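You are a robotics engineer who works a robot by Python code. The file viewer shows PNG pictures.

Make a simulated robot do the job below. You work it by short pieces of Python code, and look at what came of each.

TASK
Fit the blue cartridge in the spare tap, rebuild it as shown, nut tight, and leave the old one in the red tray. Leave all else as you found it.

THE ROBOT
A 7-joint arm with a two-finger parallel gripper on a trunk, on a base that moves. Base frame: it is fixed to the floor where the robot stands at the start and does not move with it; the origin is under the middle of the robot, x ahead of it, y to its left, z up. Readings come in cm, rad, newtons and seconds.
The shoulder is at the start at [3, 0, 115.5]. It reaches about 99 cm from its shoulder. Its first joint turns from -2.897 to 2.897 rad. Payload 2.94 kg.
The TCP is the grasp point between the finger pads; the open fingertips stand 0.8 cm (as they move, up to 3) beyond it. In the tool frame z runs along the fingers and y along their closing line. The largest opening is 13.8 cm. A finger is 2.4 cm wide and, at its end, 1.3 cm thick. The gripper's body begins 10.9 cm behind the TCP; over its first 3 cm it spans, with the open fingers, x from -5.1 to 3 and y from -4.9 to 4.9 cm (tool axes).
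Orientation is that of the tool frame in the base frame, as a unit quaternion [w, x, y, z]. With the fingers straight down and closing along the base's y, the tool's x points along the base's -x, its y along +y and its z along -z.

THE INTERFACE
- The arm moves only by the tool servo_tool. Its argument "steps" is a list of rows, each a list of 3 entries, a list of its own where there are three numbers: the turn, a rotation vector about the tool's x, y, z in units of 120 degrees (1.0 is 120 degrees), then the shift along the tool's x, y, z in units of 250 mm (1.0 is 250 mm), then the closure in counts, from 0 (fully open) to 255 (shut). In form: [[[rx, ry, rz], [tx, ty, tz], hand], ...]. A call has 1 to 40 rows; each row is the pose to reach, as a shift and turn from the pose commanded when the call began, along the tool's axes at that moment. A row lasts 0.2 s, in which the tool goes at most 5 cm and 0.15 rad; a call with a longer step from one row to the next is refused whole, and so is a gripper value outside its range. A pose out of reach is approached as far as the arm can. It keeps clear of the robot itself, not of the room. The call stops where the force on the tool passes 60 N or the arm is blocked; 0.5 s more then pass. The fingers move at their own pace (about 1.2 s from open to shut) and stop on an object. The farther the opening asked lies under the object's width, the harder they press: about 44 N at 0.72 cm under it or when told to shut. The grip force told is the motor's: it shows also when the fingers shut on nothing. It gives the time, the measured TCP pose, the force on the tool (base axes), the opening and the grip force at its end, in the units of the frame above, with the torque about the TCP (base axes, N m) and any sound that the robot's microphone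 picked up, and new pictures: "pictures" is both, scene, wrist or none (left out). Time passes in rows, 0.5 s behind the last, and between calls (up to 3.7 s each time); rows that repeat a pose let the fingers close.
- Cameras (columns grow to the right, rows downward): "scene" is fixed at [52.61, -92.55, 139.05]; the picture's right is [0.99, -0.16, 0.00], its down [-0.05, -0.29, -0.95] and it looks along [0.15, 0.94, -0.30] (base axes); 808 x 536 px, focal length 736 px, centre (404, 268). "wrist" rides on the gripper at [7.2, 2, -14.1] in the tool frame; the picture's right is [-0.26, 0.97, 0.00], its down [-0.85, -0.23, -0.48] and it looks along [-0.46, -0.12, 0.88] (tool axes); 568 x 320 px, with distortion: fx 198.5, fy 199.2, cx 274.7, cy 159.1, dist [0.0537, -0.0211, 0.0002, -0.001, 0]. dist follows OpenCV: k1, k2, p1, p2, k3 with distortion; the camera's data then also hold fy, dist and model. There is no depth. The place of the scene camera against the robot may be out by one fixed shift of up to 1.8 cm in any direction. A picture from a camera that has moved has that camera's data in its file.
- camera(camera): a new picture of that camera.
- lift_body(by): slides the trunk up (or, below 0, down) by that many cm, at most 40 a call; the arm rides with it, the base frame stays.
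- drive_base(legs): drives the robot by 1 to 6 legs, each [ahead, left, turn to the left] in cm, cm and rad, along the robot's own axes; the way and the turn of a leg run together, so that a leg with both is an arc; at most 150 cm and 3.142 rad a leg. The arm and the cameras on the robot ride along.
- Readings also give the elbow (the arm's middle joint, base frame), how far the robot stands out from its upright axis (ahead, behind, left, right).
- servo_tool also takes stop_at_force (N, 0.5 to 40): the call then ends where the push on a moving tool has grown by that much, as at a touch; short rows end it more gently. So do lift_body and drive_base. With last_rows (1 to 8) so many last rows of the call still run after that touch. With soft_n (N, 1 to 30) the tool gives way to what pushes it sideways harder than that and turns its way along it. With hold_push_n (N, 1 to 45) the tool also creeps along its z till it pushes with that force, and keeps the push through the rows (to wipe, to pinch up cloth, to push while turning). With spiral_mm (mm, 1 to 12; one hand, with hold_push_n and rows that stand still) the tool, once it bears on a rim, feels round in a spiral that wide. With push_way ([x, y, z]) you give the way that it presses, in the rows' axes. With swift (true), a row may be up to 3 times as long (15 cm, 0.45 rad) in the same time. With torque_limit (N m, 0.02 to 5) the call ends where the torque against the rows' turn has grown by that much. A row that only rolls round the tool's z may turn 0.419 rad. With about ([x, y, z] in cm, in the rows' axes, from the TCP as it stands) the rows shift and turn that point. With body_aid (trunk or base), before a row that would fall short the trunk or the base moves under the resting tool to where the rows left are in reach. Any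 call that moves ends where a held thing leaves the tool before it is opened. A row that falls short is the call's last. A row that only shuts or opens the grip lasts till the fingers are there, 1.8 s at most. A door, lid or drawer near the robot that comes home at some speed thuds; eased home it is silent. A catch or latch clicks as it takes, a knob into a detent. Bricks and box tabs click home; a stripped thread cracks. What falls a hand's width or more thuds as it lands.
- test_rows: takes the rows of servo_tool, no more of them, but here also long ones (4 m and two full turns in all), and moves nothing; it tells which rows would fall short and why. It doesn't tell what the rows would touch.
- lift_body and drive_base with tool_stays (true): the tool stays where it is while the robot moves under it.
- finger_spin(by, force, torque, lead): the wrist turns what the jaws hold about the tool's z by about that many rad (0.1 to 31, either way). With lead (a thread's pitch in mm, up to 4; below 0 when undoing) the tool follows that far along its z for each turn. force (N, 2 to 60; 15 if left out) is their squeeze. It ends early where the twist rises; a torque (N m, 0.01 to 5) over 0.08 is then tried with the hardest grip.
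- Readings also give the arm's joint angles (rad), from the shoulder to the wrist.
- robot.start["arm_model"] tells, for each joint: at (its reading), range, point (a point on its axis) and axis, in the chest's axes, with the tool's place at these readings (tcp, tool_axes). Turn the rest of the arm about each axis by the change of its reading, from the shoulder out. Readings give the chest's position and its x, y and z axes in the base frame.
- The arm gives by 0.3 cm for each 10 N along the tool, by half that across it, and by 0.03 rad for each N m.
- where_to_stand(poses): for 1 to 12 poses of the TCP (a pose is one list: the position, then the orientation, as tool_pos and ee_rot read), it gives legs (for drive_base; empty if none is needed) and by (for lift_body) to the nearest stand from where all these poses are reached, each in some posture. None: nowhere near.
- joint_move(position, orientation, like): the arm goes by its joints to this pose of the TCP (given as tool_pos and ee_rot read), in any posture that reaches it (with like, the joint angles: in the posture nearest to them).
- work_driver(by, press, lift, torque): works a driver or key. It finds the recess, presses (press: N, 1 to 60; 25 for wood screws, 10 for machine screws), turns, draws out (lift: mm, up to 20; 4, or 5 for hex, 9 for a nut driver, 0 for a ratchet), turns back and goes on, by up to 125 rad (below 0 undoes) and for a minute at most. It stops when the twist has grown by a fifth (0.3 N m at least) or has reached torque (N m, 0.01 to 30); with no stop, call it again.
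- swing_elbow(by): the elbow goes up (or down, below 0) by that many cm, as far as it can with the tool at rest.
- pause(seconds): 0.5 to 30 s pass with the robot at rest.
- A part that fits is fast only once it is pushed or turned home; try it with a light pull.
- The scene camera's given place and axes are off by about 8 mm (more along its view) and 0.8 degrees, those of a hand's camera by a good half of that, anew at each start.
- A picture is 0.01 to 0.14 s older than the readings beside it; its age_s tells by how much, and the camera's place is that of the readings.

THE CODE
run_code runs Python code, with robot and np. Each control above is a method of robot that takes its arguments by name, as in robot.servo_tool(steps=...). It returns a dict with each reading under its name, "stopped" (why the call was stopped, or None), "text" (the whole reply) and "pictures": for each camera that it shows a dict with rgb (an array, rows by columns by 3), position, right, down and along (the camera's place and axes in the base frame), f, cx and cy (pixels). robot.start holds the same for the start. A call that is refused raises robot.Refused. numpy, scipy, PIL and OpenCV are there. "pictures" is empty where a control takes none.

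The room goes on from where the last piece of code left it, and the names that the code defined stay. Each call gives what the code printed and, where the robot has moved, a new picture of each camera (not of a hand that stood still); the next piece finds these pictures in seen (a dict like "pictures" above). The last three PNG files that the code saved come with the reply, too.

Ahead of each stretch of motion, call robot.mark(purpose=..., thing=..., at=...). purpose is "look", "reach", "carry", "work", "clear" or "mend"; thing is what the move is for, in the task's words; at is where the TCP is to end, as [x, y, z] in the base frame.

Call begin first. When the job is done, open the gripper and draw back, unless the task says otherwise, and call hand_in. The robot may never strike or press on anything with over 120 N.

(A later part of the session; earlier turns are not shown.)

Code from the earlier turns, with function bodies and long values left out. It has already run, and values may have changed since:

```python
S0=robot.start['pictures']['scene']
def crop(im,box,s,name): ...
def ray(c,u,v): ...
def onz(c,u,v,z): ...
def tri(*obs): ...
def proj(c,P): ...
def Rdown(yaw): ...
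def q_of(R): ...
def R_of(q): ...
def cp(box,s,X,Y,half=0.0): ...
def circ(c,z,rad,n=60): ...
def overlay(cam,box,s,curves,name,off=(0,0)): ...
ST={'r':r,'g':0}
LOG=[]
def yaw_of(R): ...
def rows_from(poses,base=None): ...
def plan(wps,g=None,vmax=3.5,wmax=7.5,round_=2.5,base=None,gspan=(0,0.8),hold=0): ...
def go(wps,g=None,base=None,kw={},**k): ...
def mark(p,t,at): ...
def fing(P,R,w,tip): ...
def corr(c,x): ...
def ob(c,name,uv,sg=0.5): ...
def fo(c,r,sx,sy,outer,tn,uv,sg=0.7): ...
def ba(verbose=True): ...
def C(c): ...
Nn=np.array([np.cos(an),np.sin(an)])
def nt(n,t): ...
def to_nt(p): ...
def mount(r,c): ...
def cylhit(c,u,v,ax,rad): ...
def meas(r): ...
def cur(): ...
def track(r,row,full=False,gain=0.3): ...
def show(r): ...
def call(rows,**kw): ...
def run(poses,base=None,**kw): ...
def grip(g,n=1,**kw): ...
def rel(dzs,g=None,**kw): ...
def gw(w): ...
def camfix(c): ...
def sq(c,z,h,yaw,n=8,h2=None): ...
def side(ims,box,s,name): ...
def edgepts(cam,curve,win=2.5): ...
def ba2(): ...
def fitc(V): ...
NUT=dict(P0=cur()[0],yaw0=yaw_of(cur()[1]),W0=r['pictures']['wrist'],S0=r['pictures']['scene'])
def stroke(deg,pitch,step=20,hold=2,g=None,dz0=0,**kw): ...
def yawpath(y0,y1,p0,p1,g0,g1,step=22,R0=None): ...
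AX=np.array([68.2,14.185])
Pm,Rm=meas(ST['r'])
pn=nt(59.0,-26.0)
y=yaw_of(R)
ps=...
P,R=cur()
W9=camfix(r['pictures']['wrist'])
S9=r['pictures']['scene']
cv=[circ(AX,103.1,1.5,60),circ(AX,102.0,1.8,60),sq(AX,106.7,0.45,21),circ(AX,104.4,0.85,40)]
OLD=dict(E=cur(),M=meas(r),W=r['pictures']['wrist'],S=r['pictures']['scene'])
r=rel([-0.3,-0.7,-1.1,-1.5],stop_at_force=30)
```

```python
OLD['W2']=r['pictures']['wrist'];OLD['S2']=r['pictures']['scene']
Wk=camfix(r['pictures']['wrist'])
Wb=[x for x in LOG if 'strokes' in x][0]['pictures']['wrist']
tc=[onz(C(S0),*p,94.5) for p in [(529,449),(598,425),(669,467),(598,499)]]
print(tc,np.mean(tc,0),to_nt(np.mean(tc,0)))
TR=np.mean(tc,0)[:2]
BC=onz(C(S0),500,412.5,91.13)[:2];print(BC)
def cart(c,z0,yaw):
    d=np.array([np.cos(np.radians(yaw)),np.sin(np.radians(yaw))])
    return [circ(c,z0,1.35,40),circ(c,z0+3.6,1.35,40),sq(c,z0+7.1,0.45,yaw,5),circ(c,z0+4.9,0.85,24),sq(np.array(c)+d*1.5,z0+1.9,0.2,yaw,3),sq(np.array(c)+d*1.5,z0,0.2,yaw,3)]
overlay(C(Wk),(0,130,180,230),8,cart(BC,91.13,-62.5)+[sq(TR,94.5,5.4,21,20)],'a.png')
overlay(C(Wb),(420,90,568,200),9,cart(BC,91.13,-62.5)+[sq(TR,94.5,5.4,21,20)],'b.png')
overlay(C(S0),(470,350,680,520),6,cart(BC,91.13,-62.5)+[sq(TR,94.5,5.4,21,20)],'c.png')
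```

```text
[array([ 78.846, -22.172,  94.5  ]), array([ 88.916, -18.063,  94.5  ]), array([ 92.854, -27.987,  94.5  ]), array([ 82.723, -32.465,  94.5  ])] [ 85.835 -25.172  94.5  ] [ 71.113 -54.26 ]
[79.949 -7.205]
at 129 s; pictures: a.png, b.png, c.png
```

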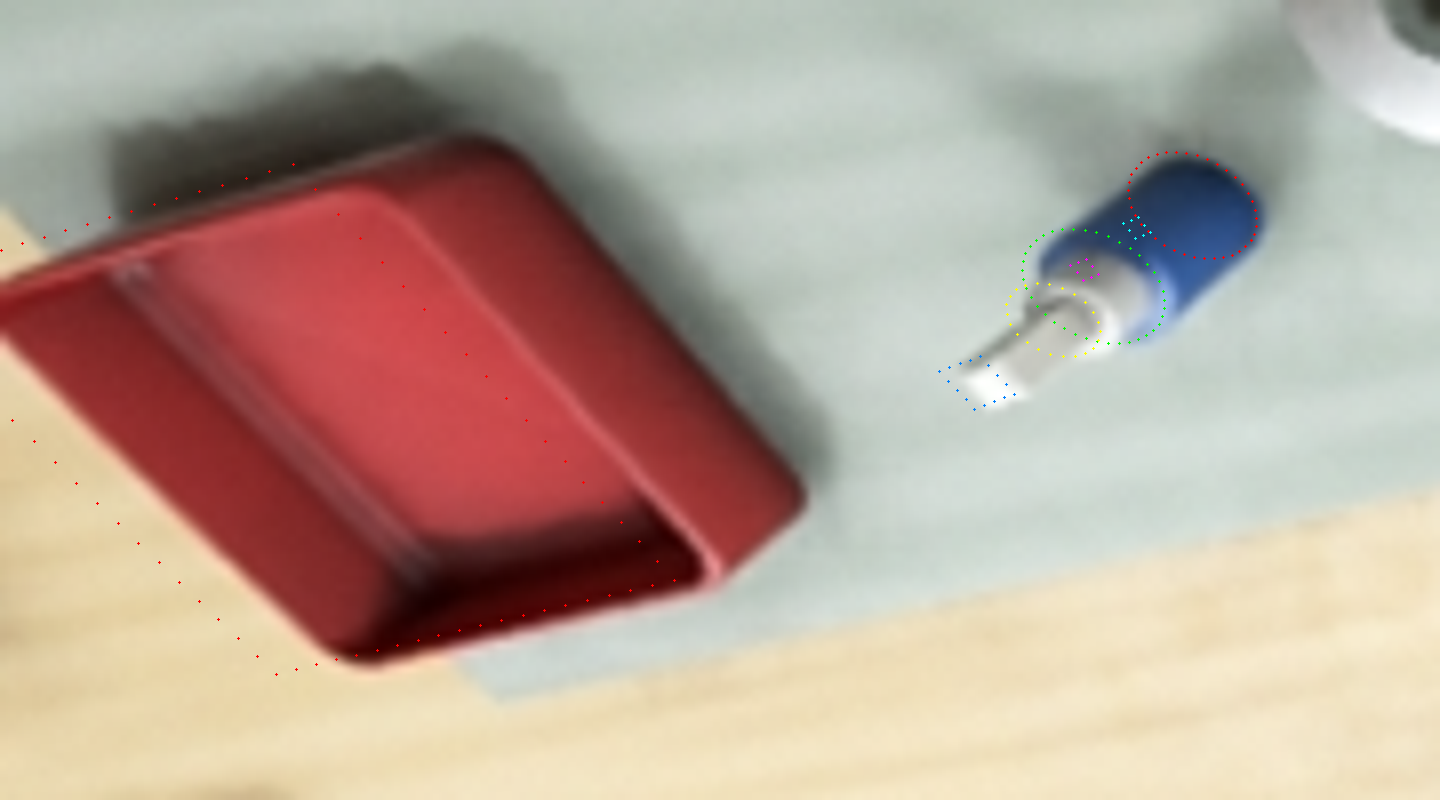

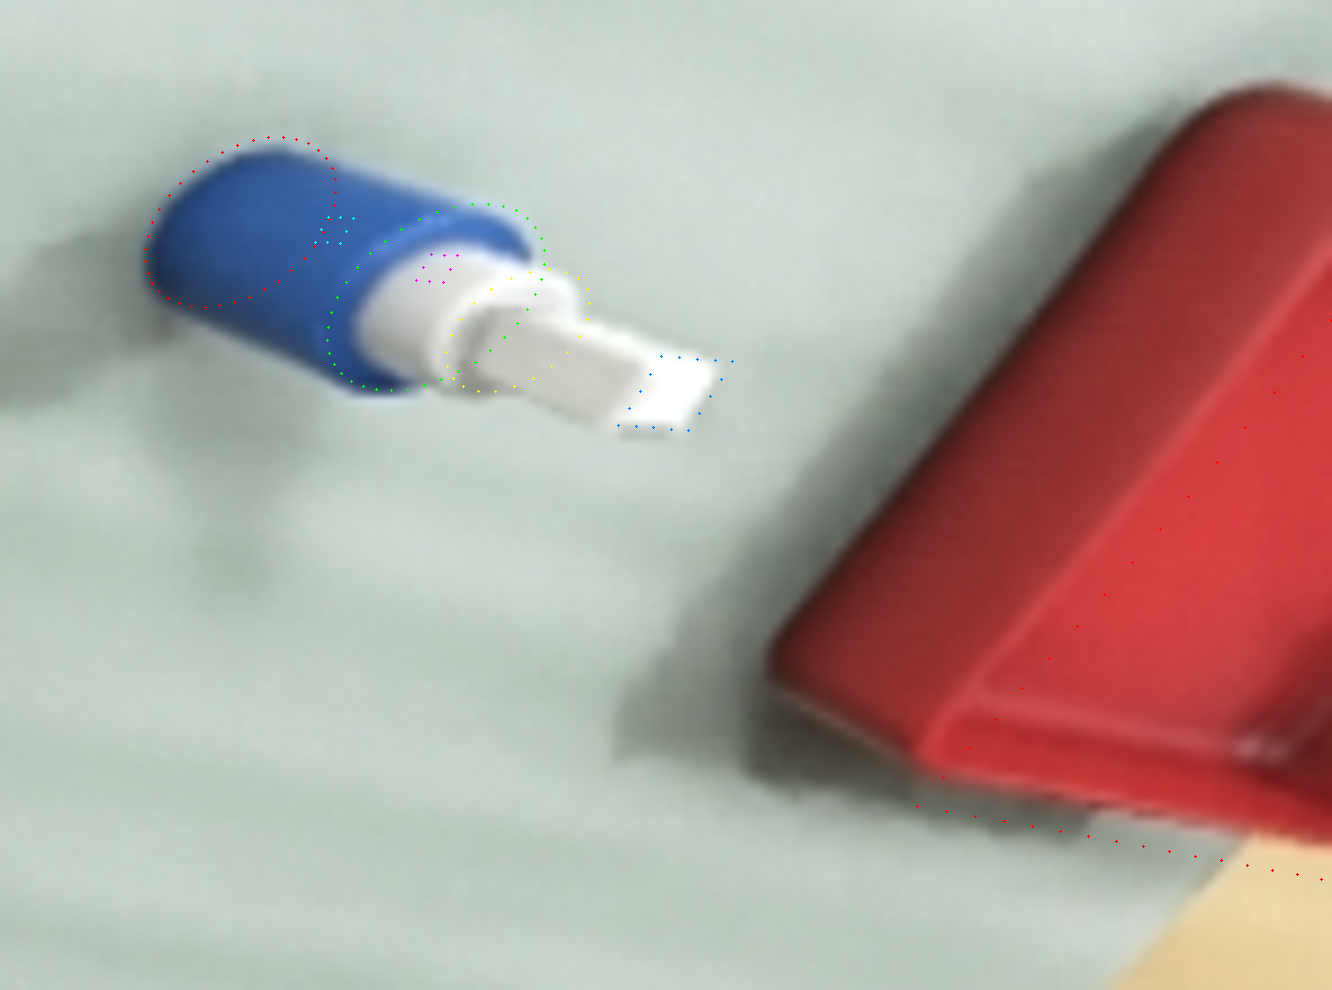

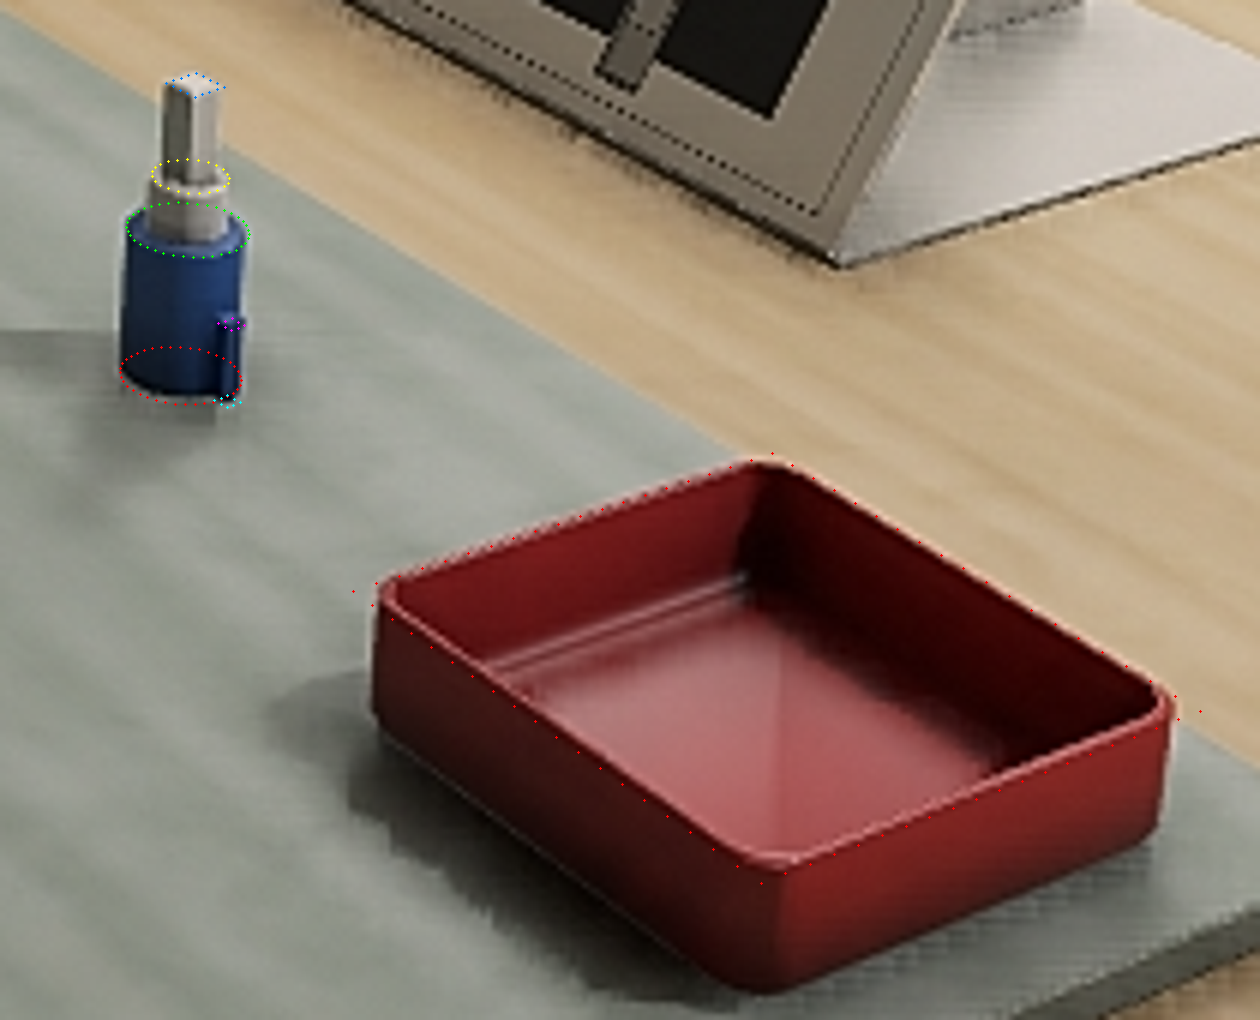

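```python
TR=np.array([85.9,-24.3])
P,R=cur()
mark('carry','old cartridge',[*TR,99.6])
ps=plan([([P[0],P[1],113.3],yaw_of(R)),([*TR,110],117),([*TR,100.8],117)],round_=2.4,vmax=3.6,wmax=8)
print(len(ps),robot.test_rows(steps=rows_from(ps))['text'])
r=run(ps)
r=rel([0.5,1.0,1.5,2.0],stop_at_force=3)
crop(r['pictures']['scene']['rgb'],(470,350,680,520),5,'a.png')
```

```text
18 every row is in reach
t 133.1 pos [85.95, -24.31, 100.68] yaw 116.66 zax [ 0.002 -0.004 -1.   ] Ftool [-0.627  0.804 -0.003] Mtool [-0.036  0.027  0.02 ] w 0.89 44.3 q7 -2.042 []
  E [ 85.9   -24.269 100.76 ] yaw 116.90 innov [ 0.     0.102 -0.133] [0.018 0.368 0.324]
t 134.4 pos [85.94, -24.38, 99.67] yaw 116.66 zax [ 0.005 -0.003 -1.   ] Ftool [-0.532 -0.272 -0.802] Mtool [-0.022 -0.022 -0.   ] w 0.89 44.0 q7 -2.042 ["stopped in row 4: the force on the tool changed by as much as was asked; the commanded pose now lies on the row's line, as far along as the tool got"]
  E [ 85.903 -24.27   99.689] yaw 116.83 innov [0.005 0.006 0.929] [0.154 0.184 0.236]
at 134 s; pictures: scene, wrist, a.png
```

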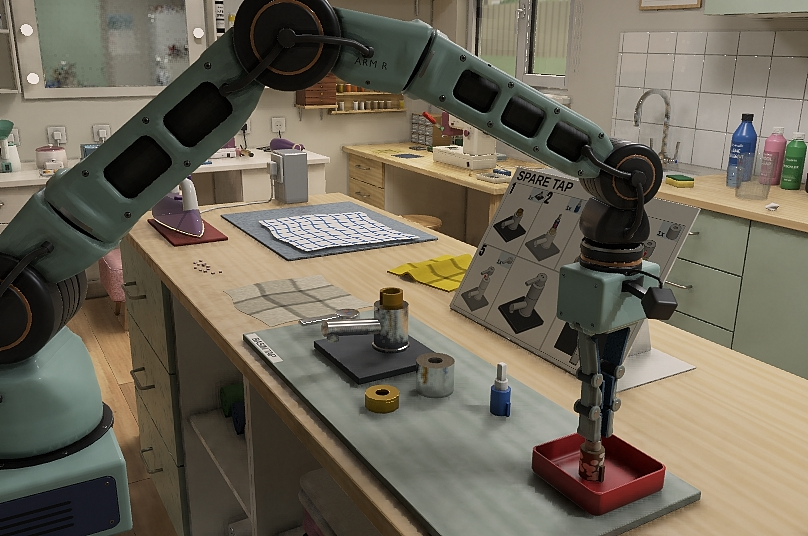

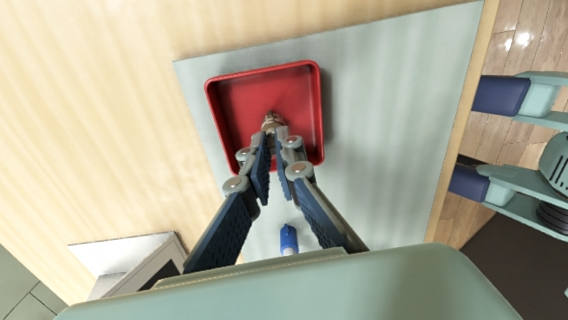

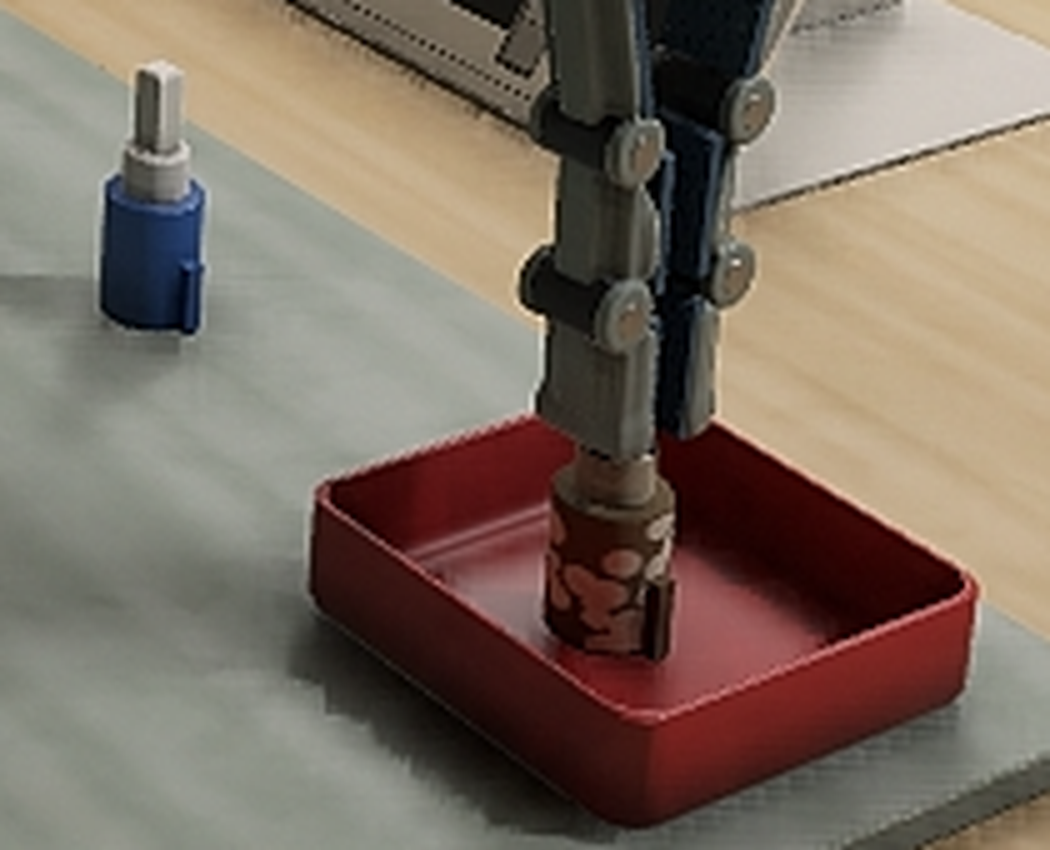

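```python
Wt=camfix(r['pictures']['wrist']);OLD['Wtray']=Wt
print(tri((C(Wk),*cp((0,130),8,992,386)),(C(Wb),*cp((420,90),9,668,396)),(C(S0),*cp((470,350),6,193,84))))
BC=np.array([80.0,-7.1])
overlay(C(Wt),(260,205,320,265),14,cart(BC,91.13,-62.5),'c.png')
mark('clear','old cartridge',[*TR,103])
r=grip(gw(3.2))
P,R=cur()
mark('reach','blue cartridge',[*BC,99.45])
r=go([([P[0],P[1],104.5],117),([*BC,104.5],117.5),([*BC,99.45],117.5)],round_=2.5,vmax=3.2)
W10=camfix(r['pictures']['wrist']);S10=r['pictures']['scene']
overlay(C(W10),(230,90,320,180),12,cart(BC,91.13,-62.5),'a.png')
side([W9['rgb'],W10['rgb']],(240,95,310,175),11,'b.png')
```

```text
(array([79.943, -7.049, 98.225]), [0.11, 0.11, 0.05])
t 134.9 pos [85.93, -24.39, 99.66] yaw 116.66 zax [ 0.005 -0.003 -1.   ] Ftool [0.447 0.001 0.102] Mtool [ 0.   -0.   -0.02] w 3.17 0.1 q7 -2.042 ['mean force: [-0.31, 0.07, -0.17]']
  E [ 85.903 -24.271  99.686] yaw 116.78 innov [-0.001 -0.002 -0.01 ] [0.104 0.128 0.167]
t 137.5 pos [79.95, -7.27, 99.4] yaw 117.74 zax [ 0.     0.004 -1.   ] Ftool [-0.042 -0.135 -0.1  ] Mtool [ 0.    -0.022  0.01 ] w 3.16 0.0 q7 -1.73 []
  E [79.967 -7.104 99.46 ] yaw 117.56 innov [-0.109 -0.012  0.034] [ 0.024 -0.214 -0.207]
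at 138 s; pictures: scene, wrist, c.png, a.png, b.png
```

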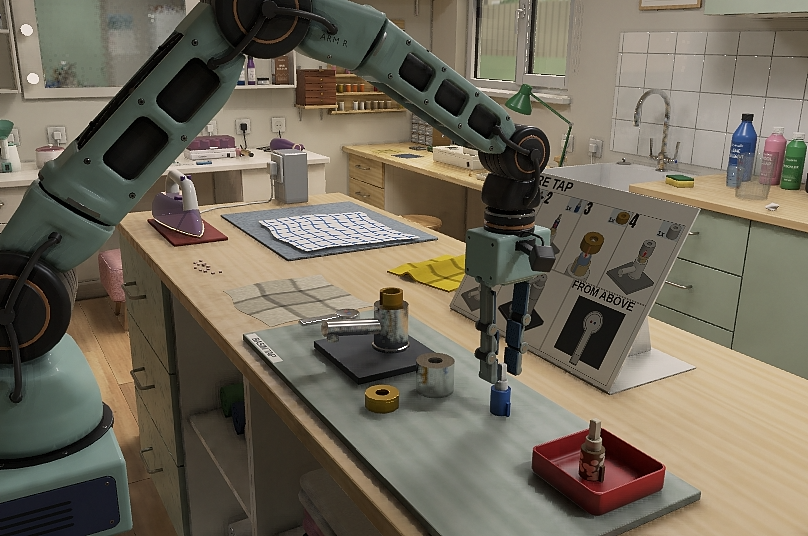

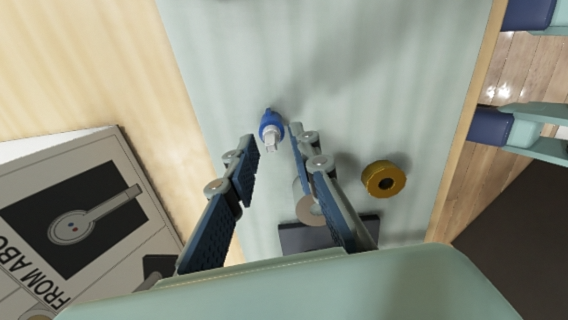

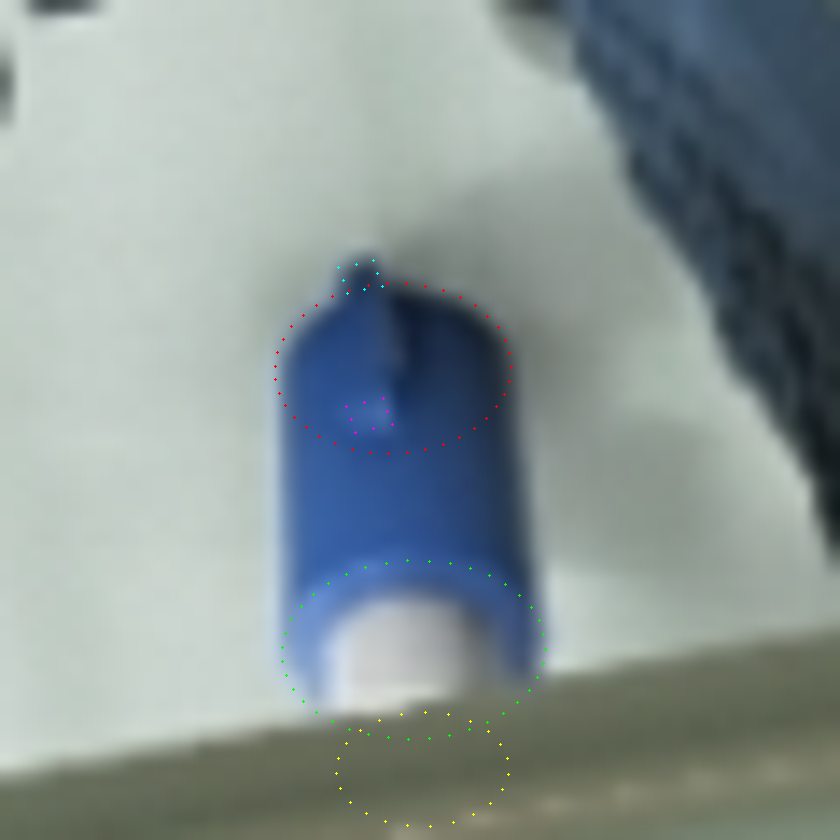

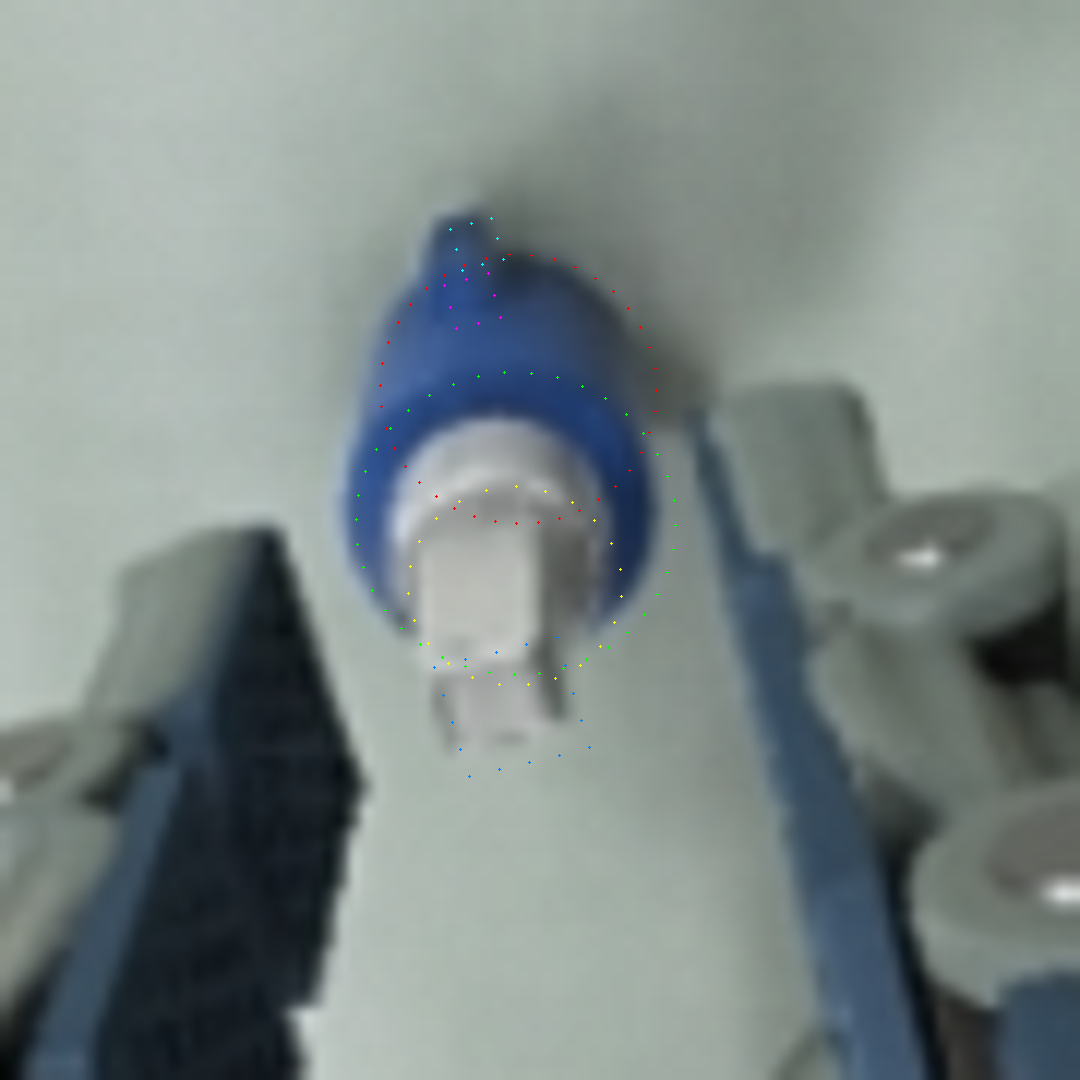

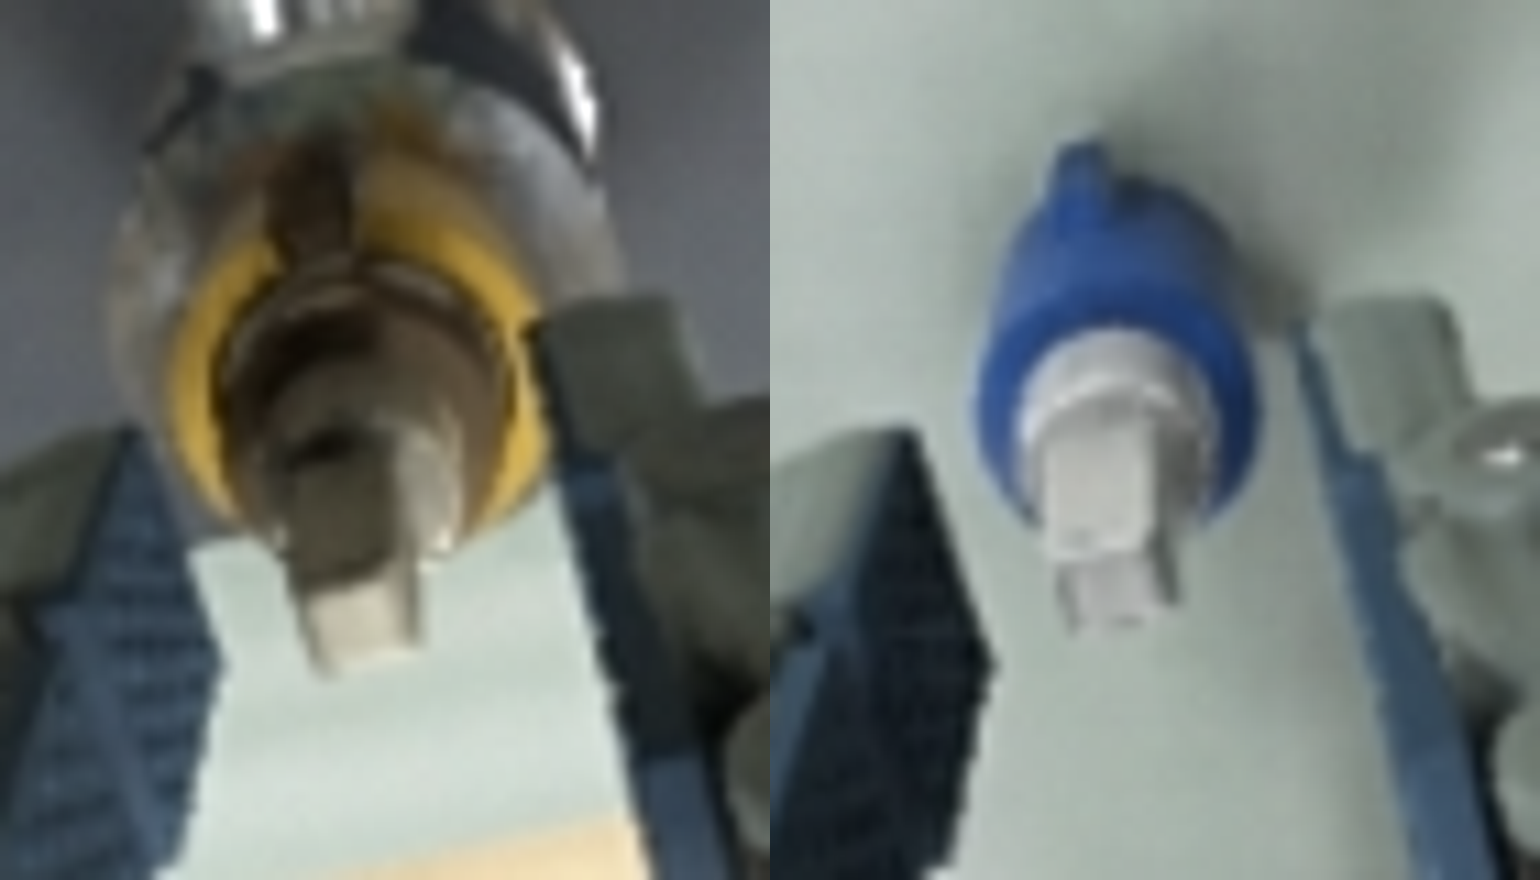

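```python
rows=[[[0,0,0],[0.10/25,-0.07/25,0.04/25],g] for g in (gw(2.2),gw(1.5),gw(0.9),255,255,255)]
mark('reach','blue cartridge',[*BC,99.4])
r=call(rows)
BL=dict(E=cur(),W=r['pictures']['wrist'],S=r['pictures']['scene'])
side([OLD['Wtray']['rgb'],BL['W']['rgb']],(245,100,305,170),12,'a.png')
side([S0['rgb'],BL['S']['rgb']],(475,345,530,425),11,'b.png')
```

```text
t 139.2 pos [79.92, -7.31, 99.43] yaw 117.74 zax [ 0.     0.004 -1.   ] Ftool [-0.678  0.435  0.502] Mtool [ 0.009  0.005 -0.04 ] w 0.86 43.6 q7 -1.731 ['mean force: [-0.07, -0.02, -0.09]']
  E [80.041 -7.166 99.437] yaw 117.61 innov [-0.114 -0.021  0.055] [ 0.029 -0.159 -0.146]
at 139 s; pictures: scene, wrist, a.png, b.png
```

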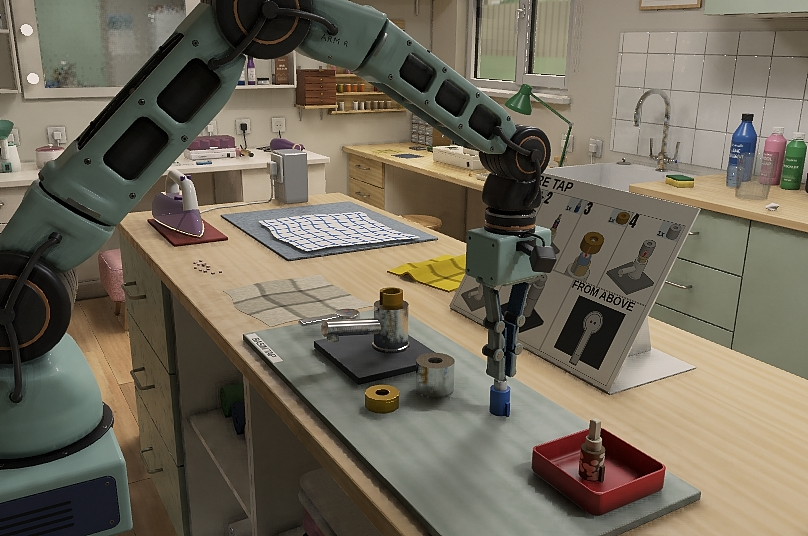

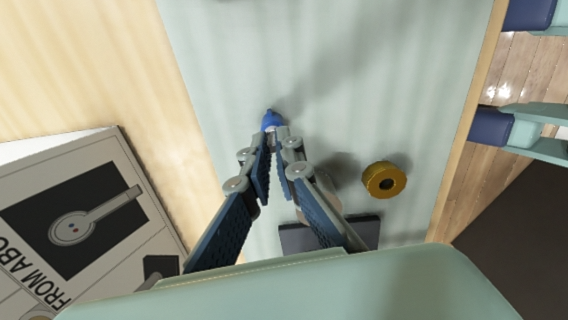

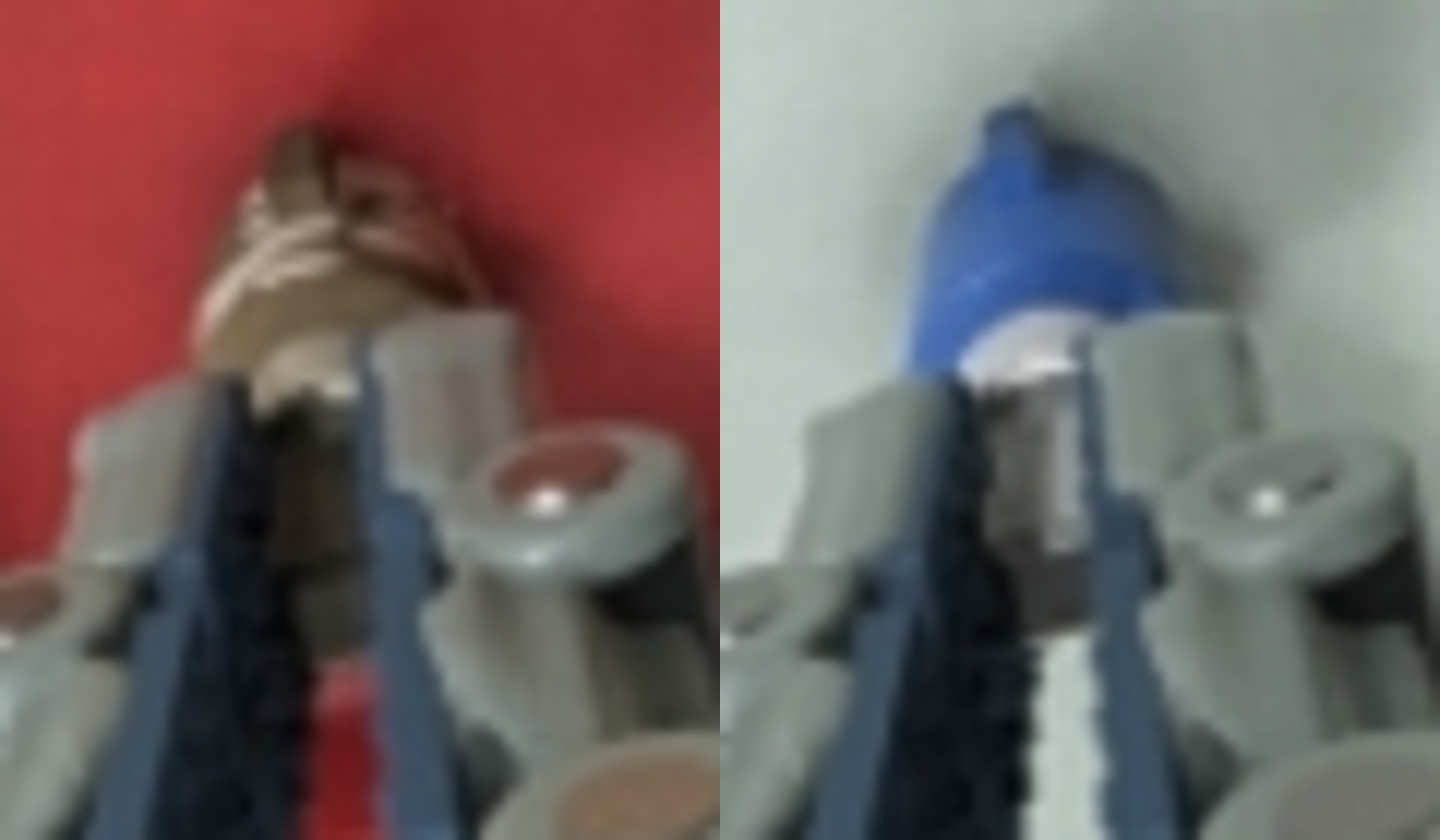

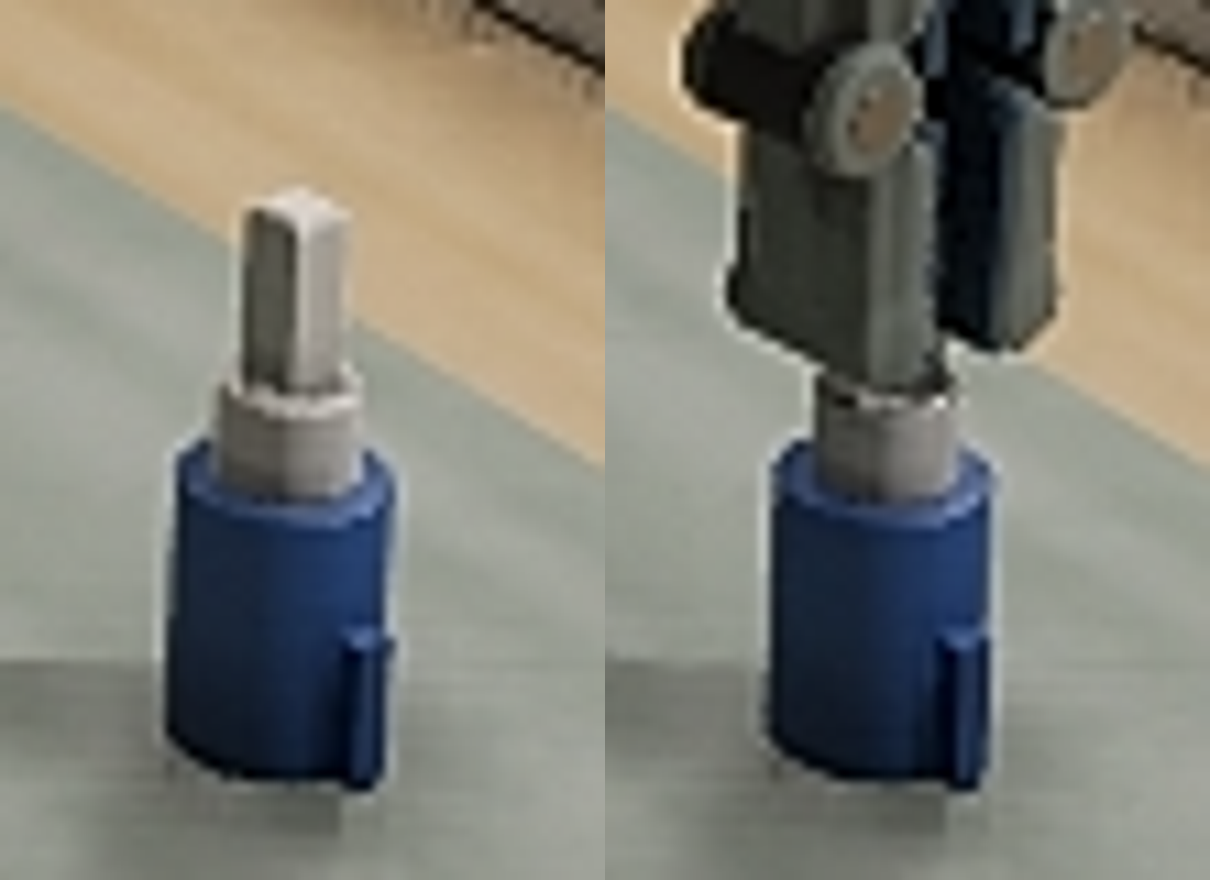

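```python
P,R=cur()
tg=AX+0.10*Nn
mark('carry','blue cartridge',[*tg,107.8])
ps=plan([([P[0],P[1],106],117),([*nt(70,-24),113.5],60),([*tg,113.5],21.2),([*tg,110.55],21.2)],round_=3,vmax=3.4,wmax=8,hold=1)
print(len(ps),robot.test_rows(steps=rows_from(ps))['text'])
r=run(ps)
W11=camfix(r['pictures']['wrist']);S11=r['pictures']['scene']
side([OLD['W2']['rgb'],W11['rgb']],(240,85,310,165),11,'a.png')
side([OLD['S2']['rgb'],S11['rgb']],(365,230,420,320),11,'b.png')
```

```text
18 every row is in reach
t 142.9 pos [68.06, 14.27, 110.6] yaw 21.32 zax [-0.005  0.003 -1.   ] Ftool [ 0.034 -0.097  0.8  ] Mtool [ 0.032  0.002 -0.02 ] w 0.86 43.4 q7 0.302 []
  E [ 68.245  14.216 110.574] yaw 21.25 innov [-0.16  -0.015  0.081] [-0.218  0.152 -0.172]
at 143 s; pictures: scene, wrist, a.png, b.png
```

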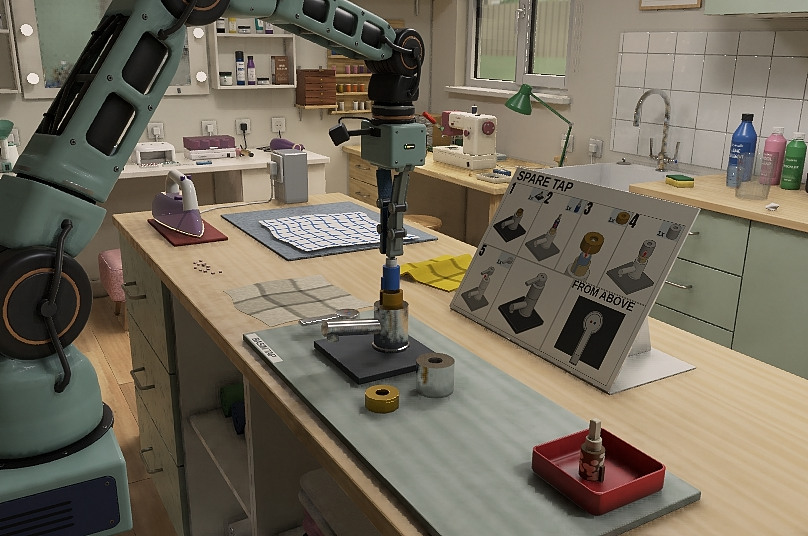

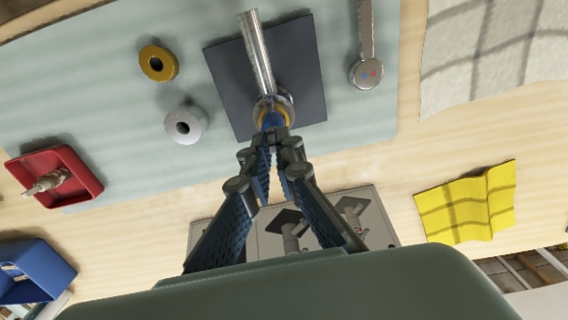

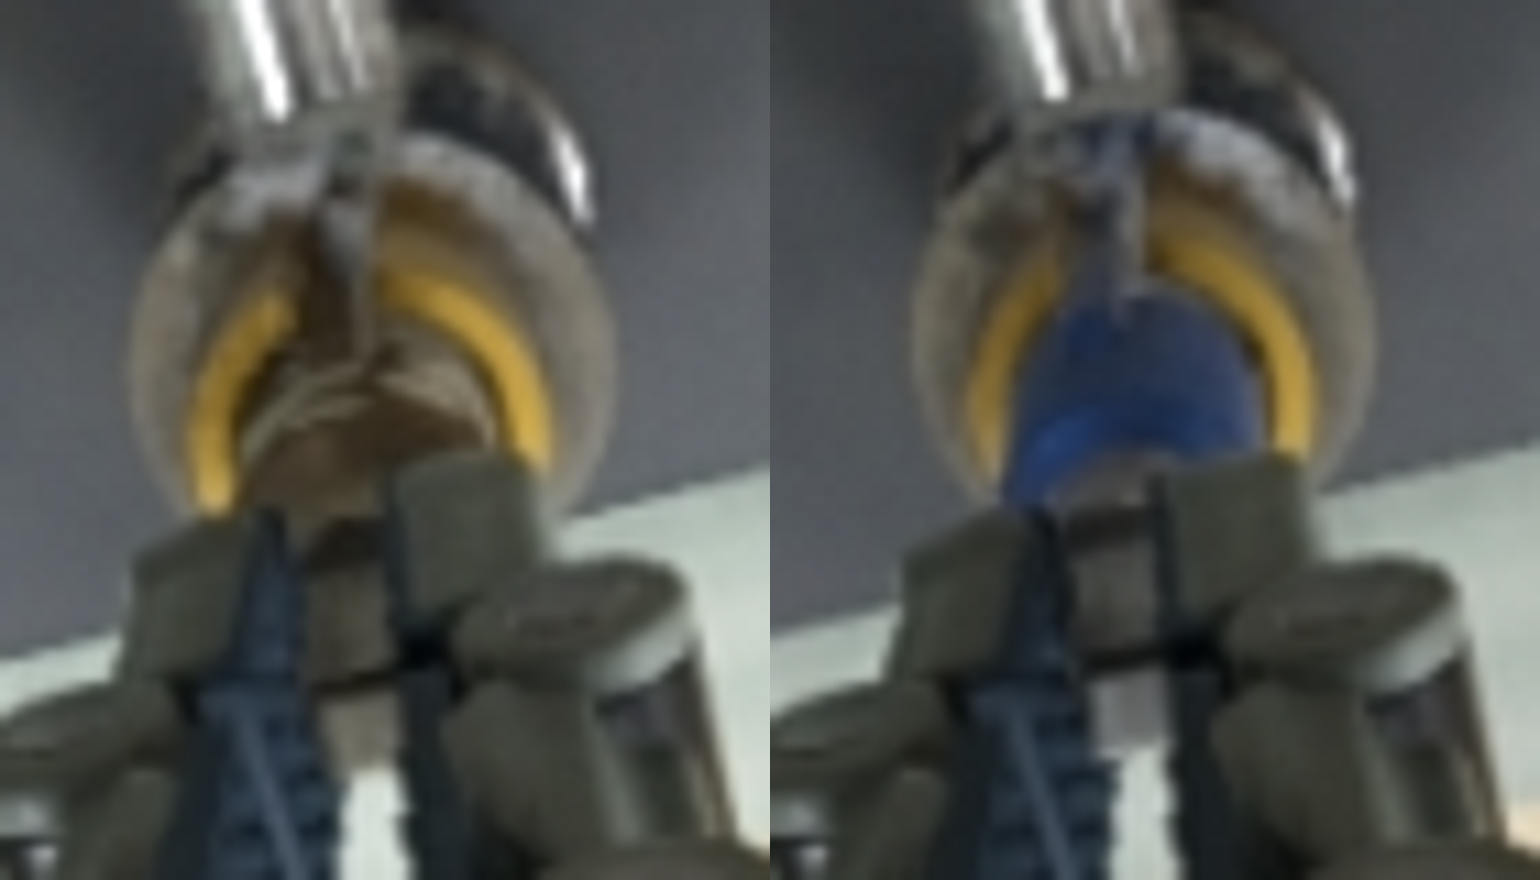

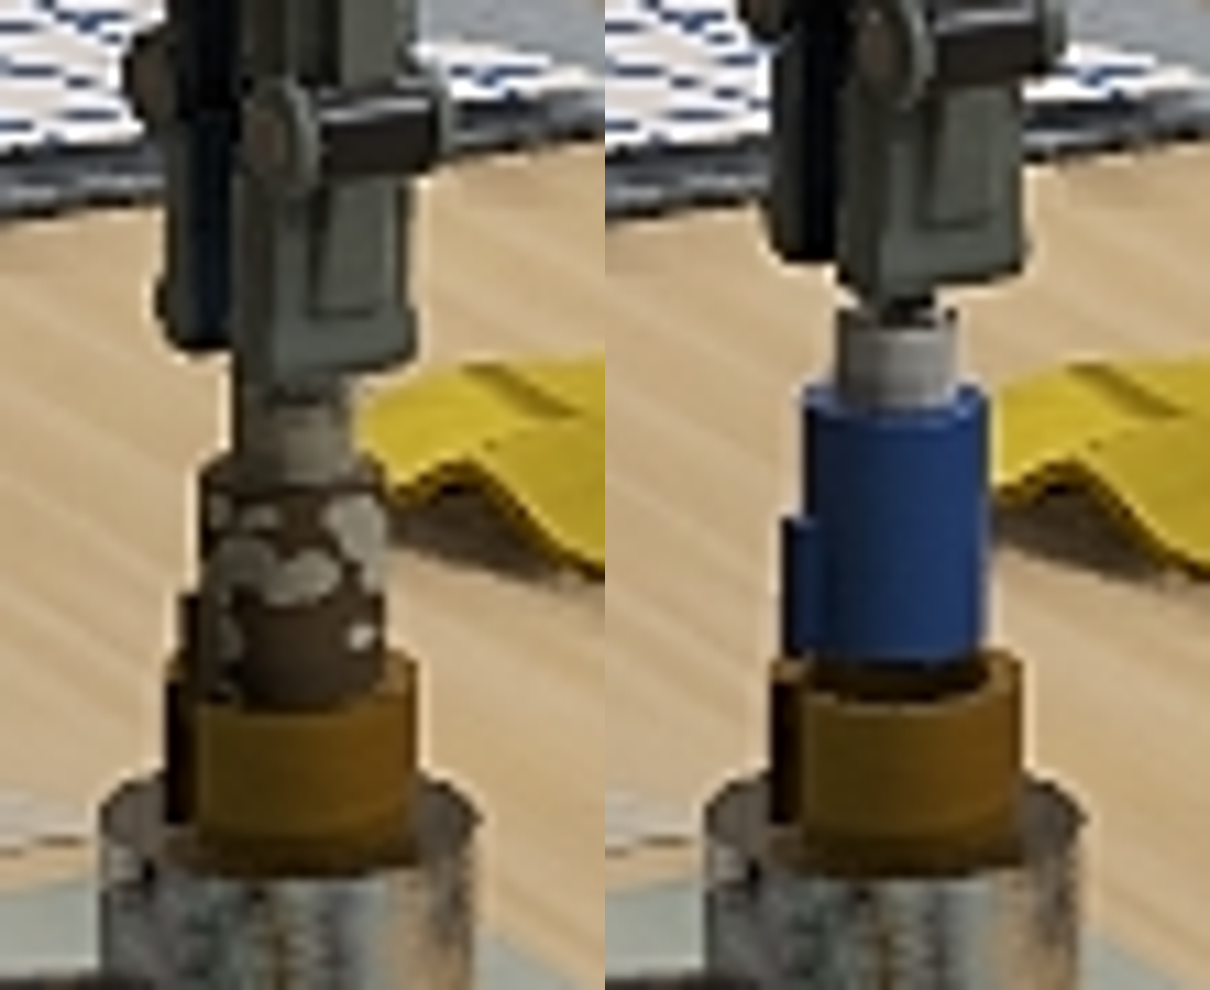

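```python
mark('work','blue cartridge',[*cur()[0][:2],107.8])
r=rel([(-0.04,0,z) for z in (0.3,0.6,0.9,1.3,1.75,2.2,2.6,2.95,3.3)],stop_at_force=12)
side([OLD['W']['rgb'],r['pictures']['wrist']['rgb']],(240,85,310,165),11,'a.png')
side([OLD['S']['rgb'],r['pictures']['scene']['rgb']],(365,230,420,320),11,'b.png')
```

```text
t 145.0 pos [68.18, 14.27, 107.89] yaw 21.45 zax [-0.001  0.006 -1.   ] Ftool [  0.452   0.254 -12.099] Mtool [-0.009  0.05   0.01 ] w 0.86 44.0 q7 0.283 []
  E [ 68.256  14.215 107.345] yaw 21.30 innov [-0.076 -0.062  0.235] [-0.278 -0.093 -0.157]
at 145 s; pictures: scene, wrist, a.png, b.png
```

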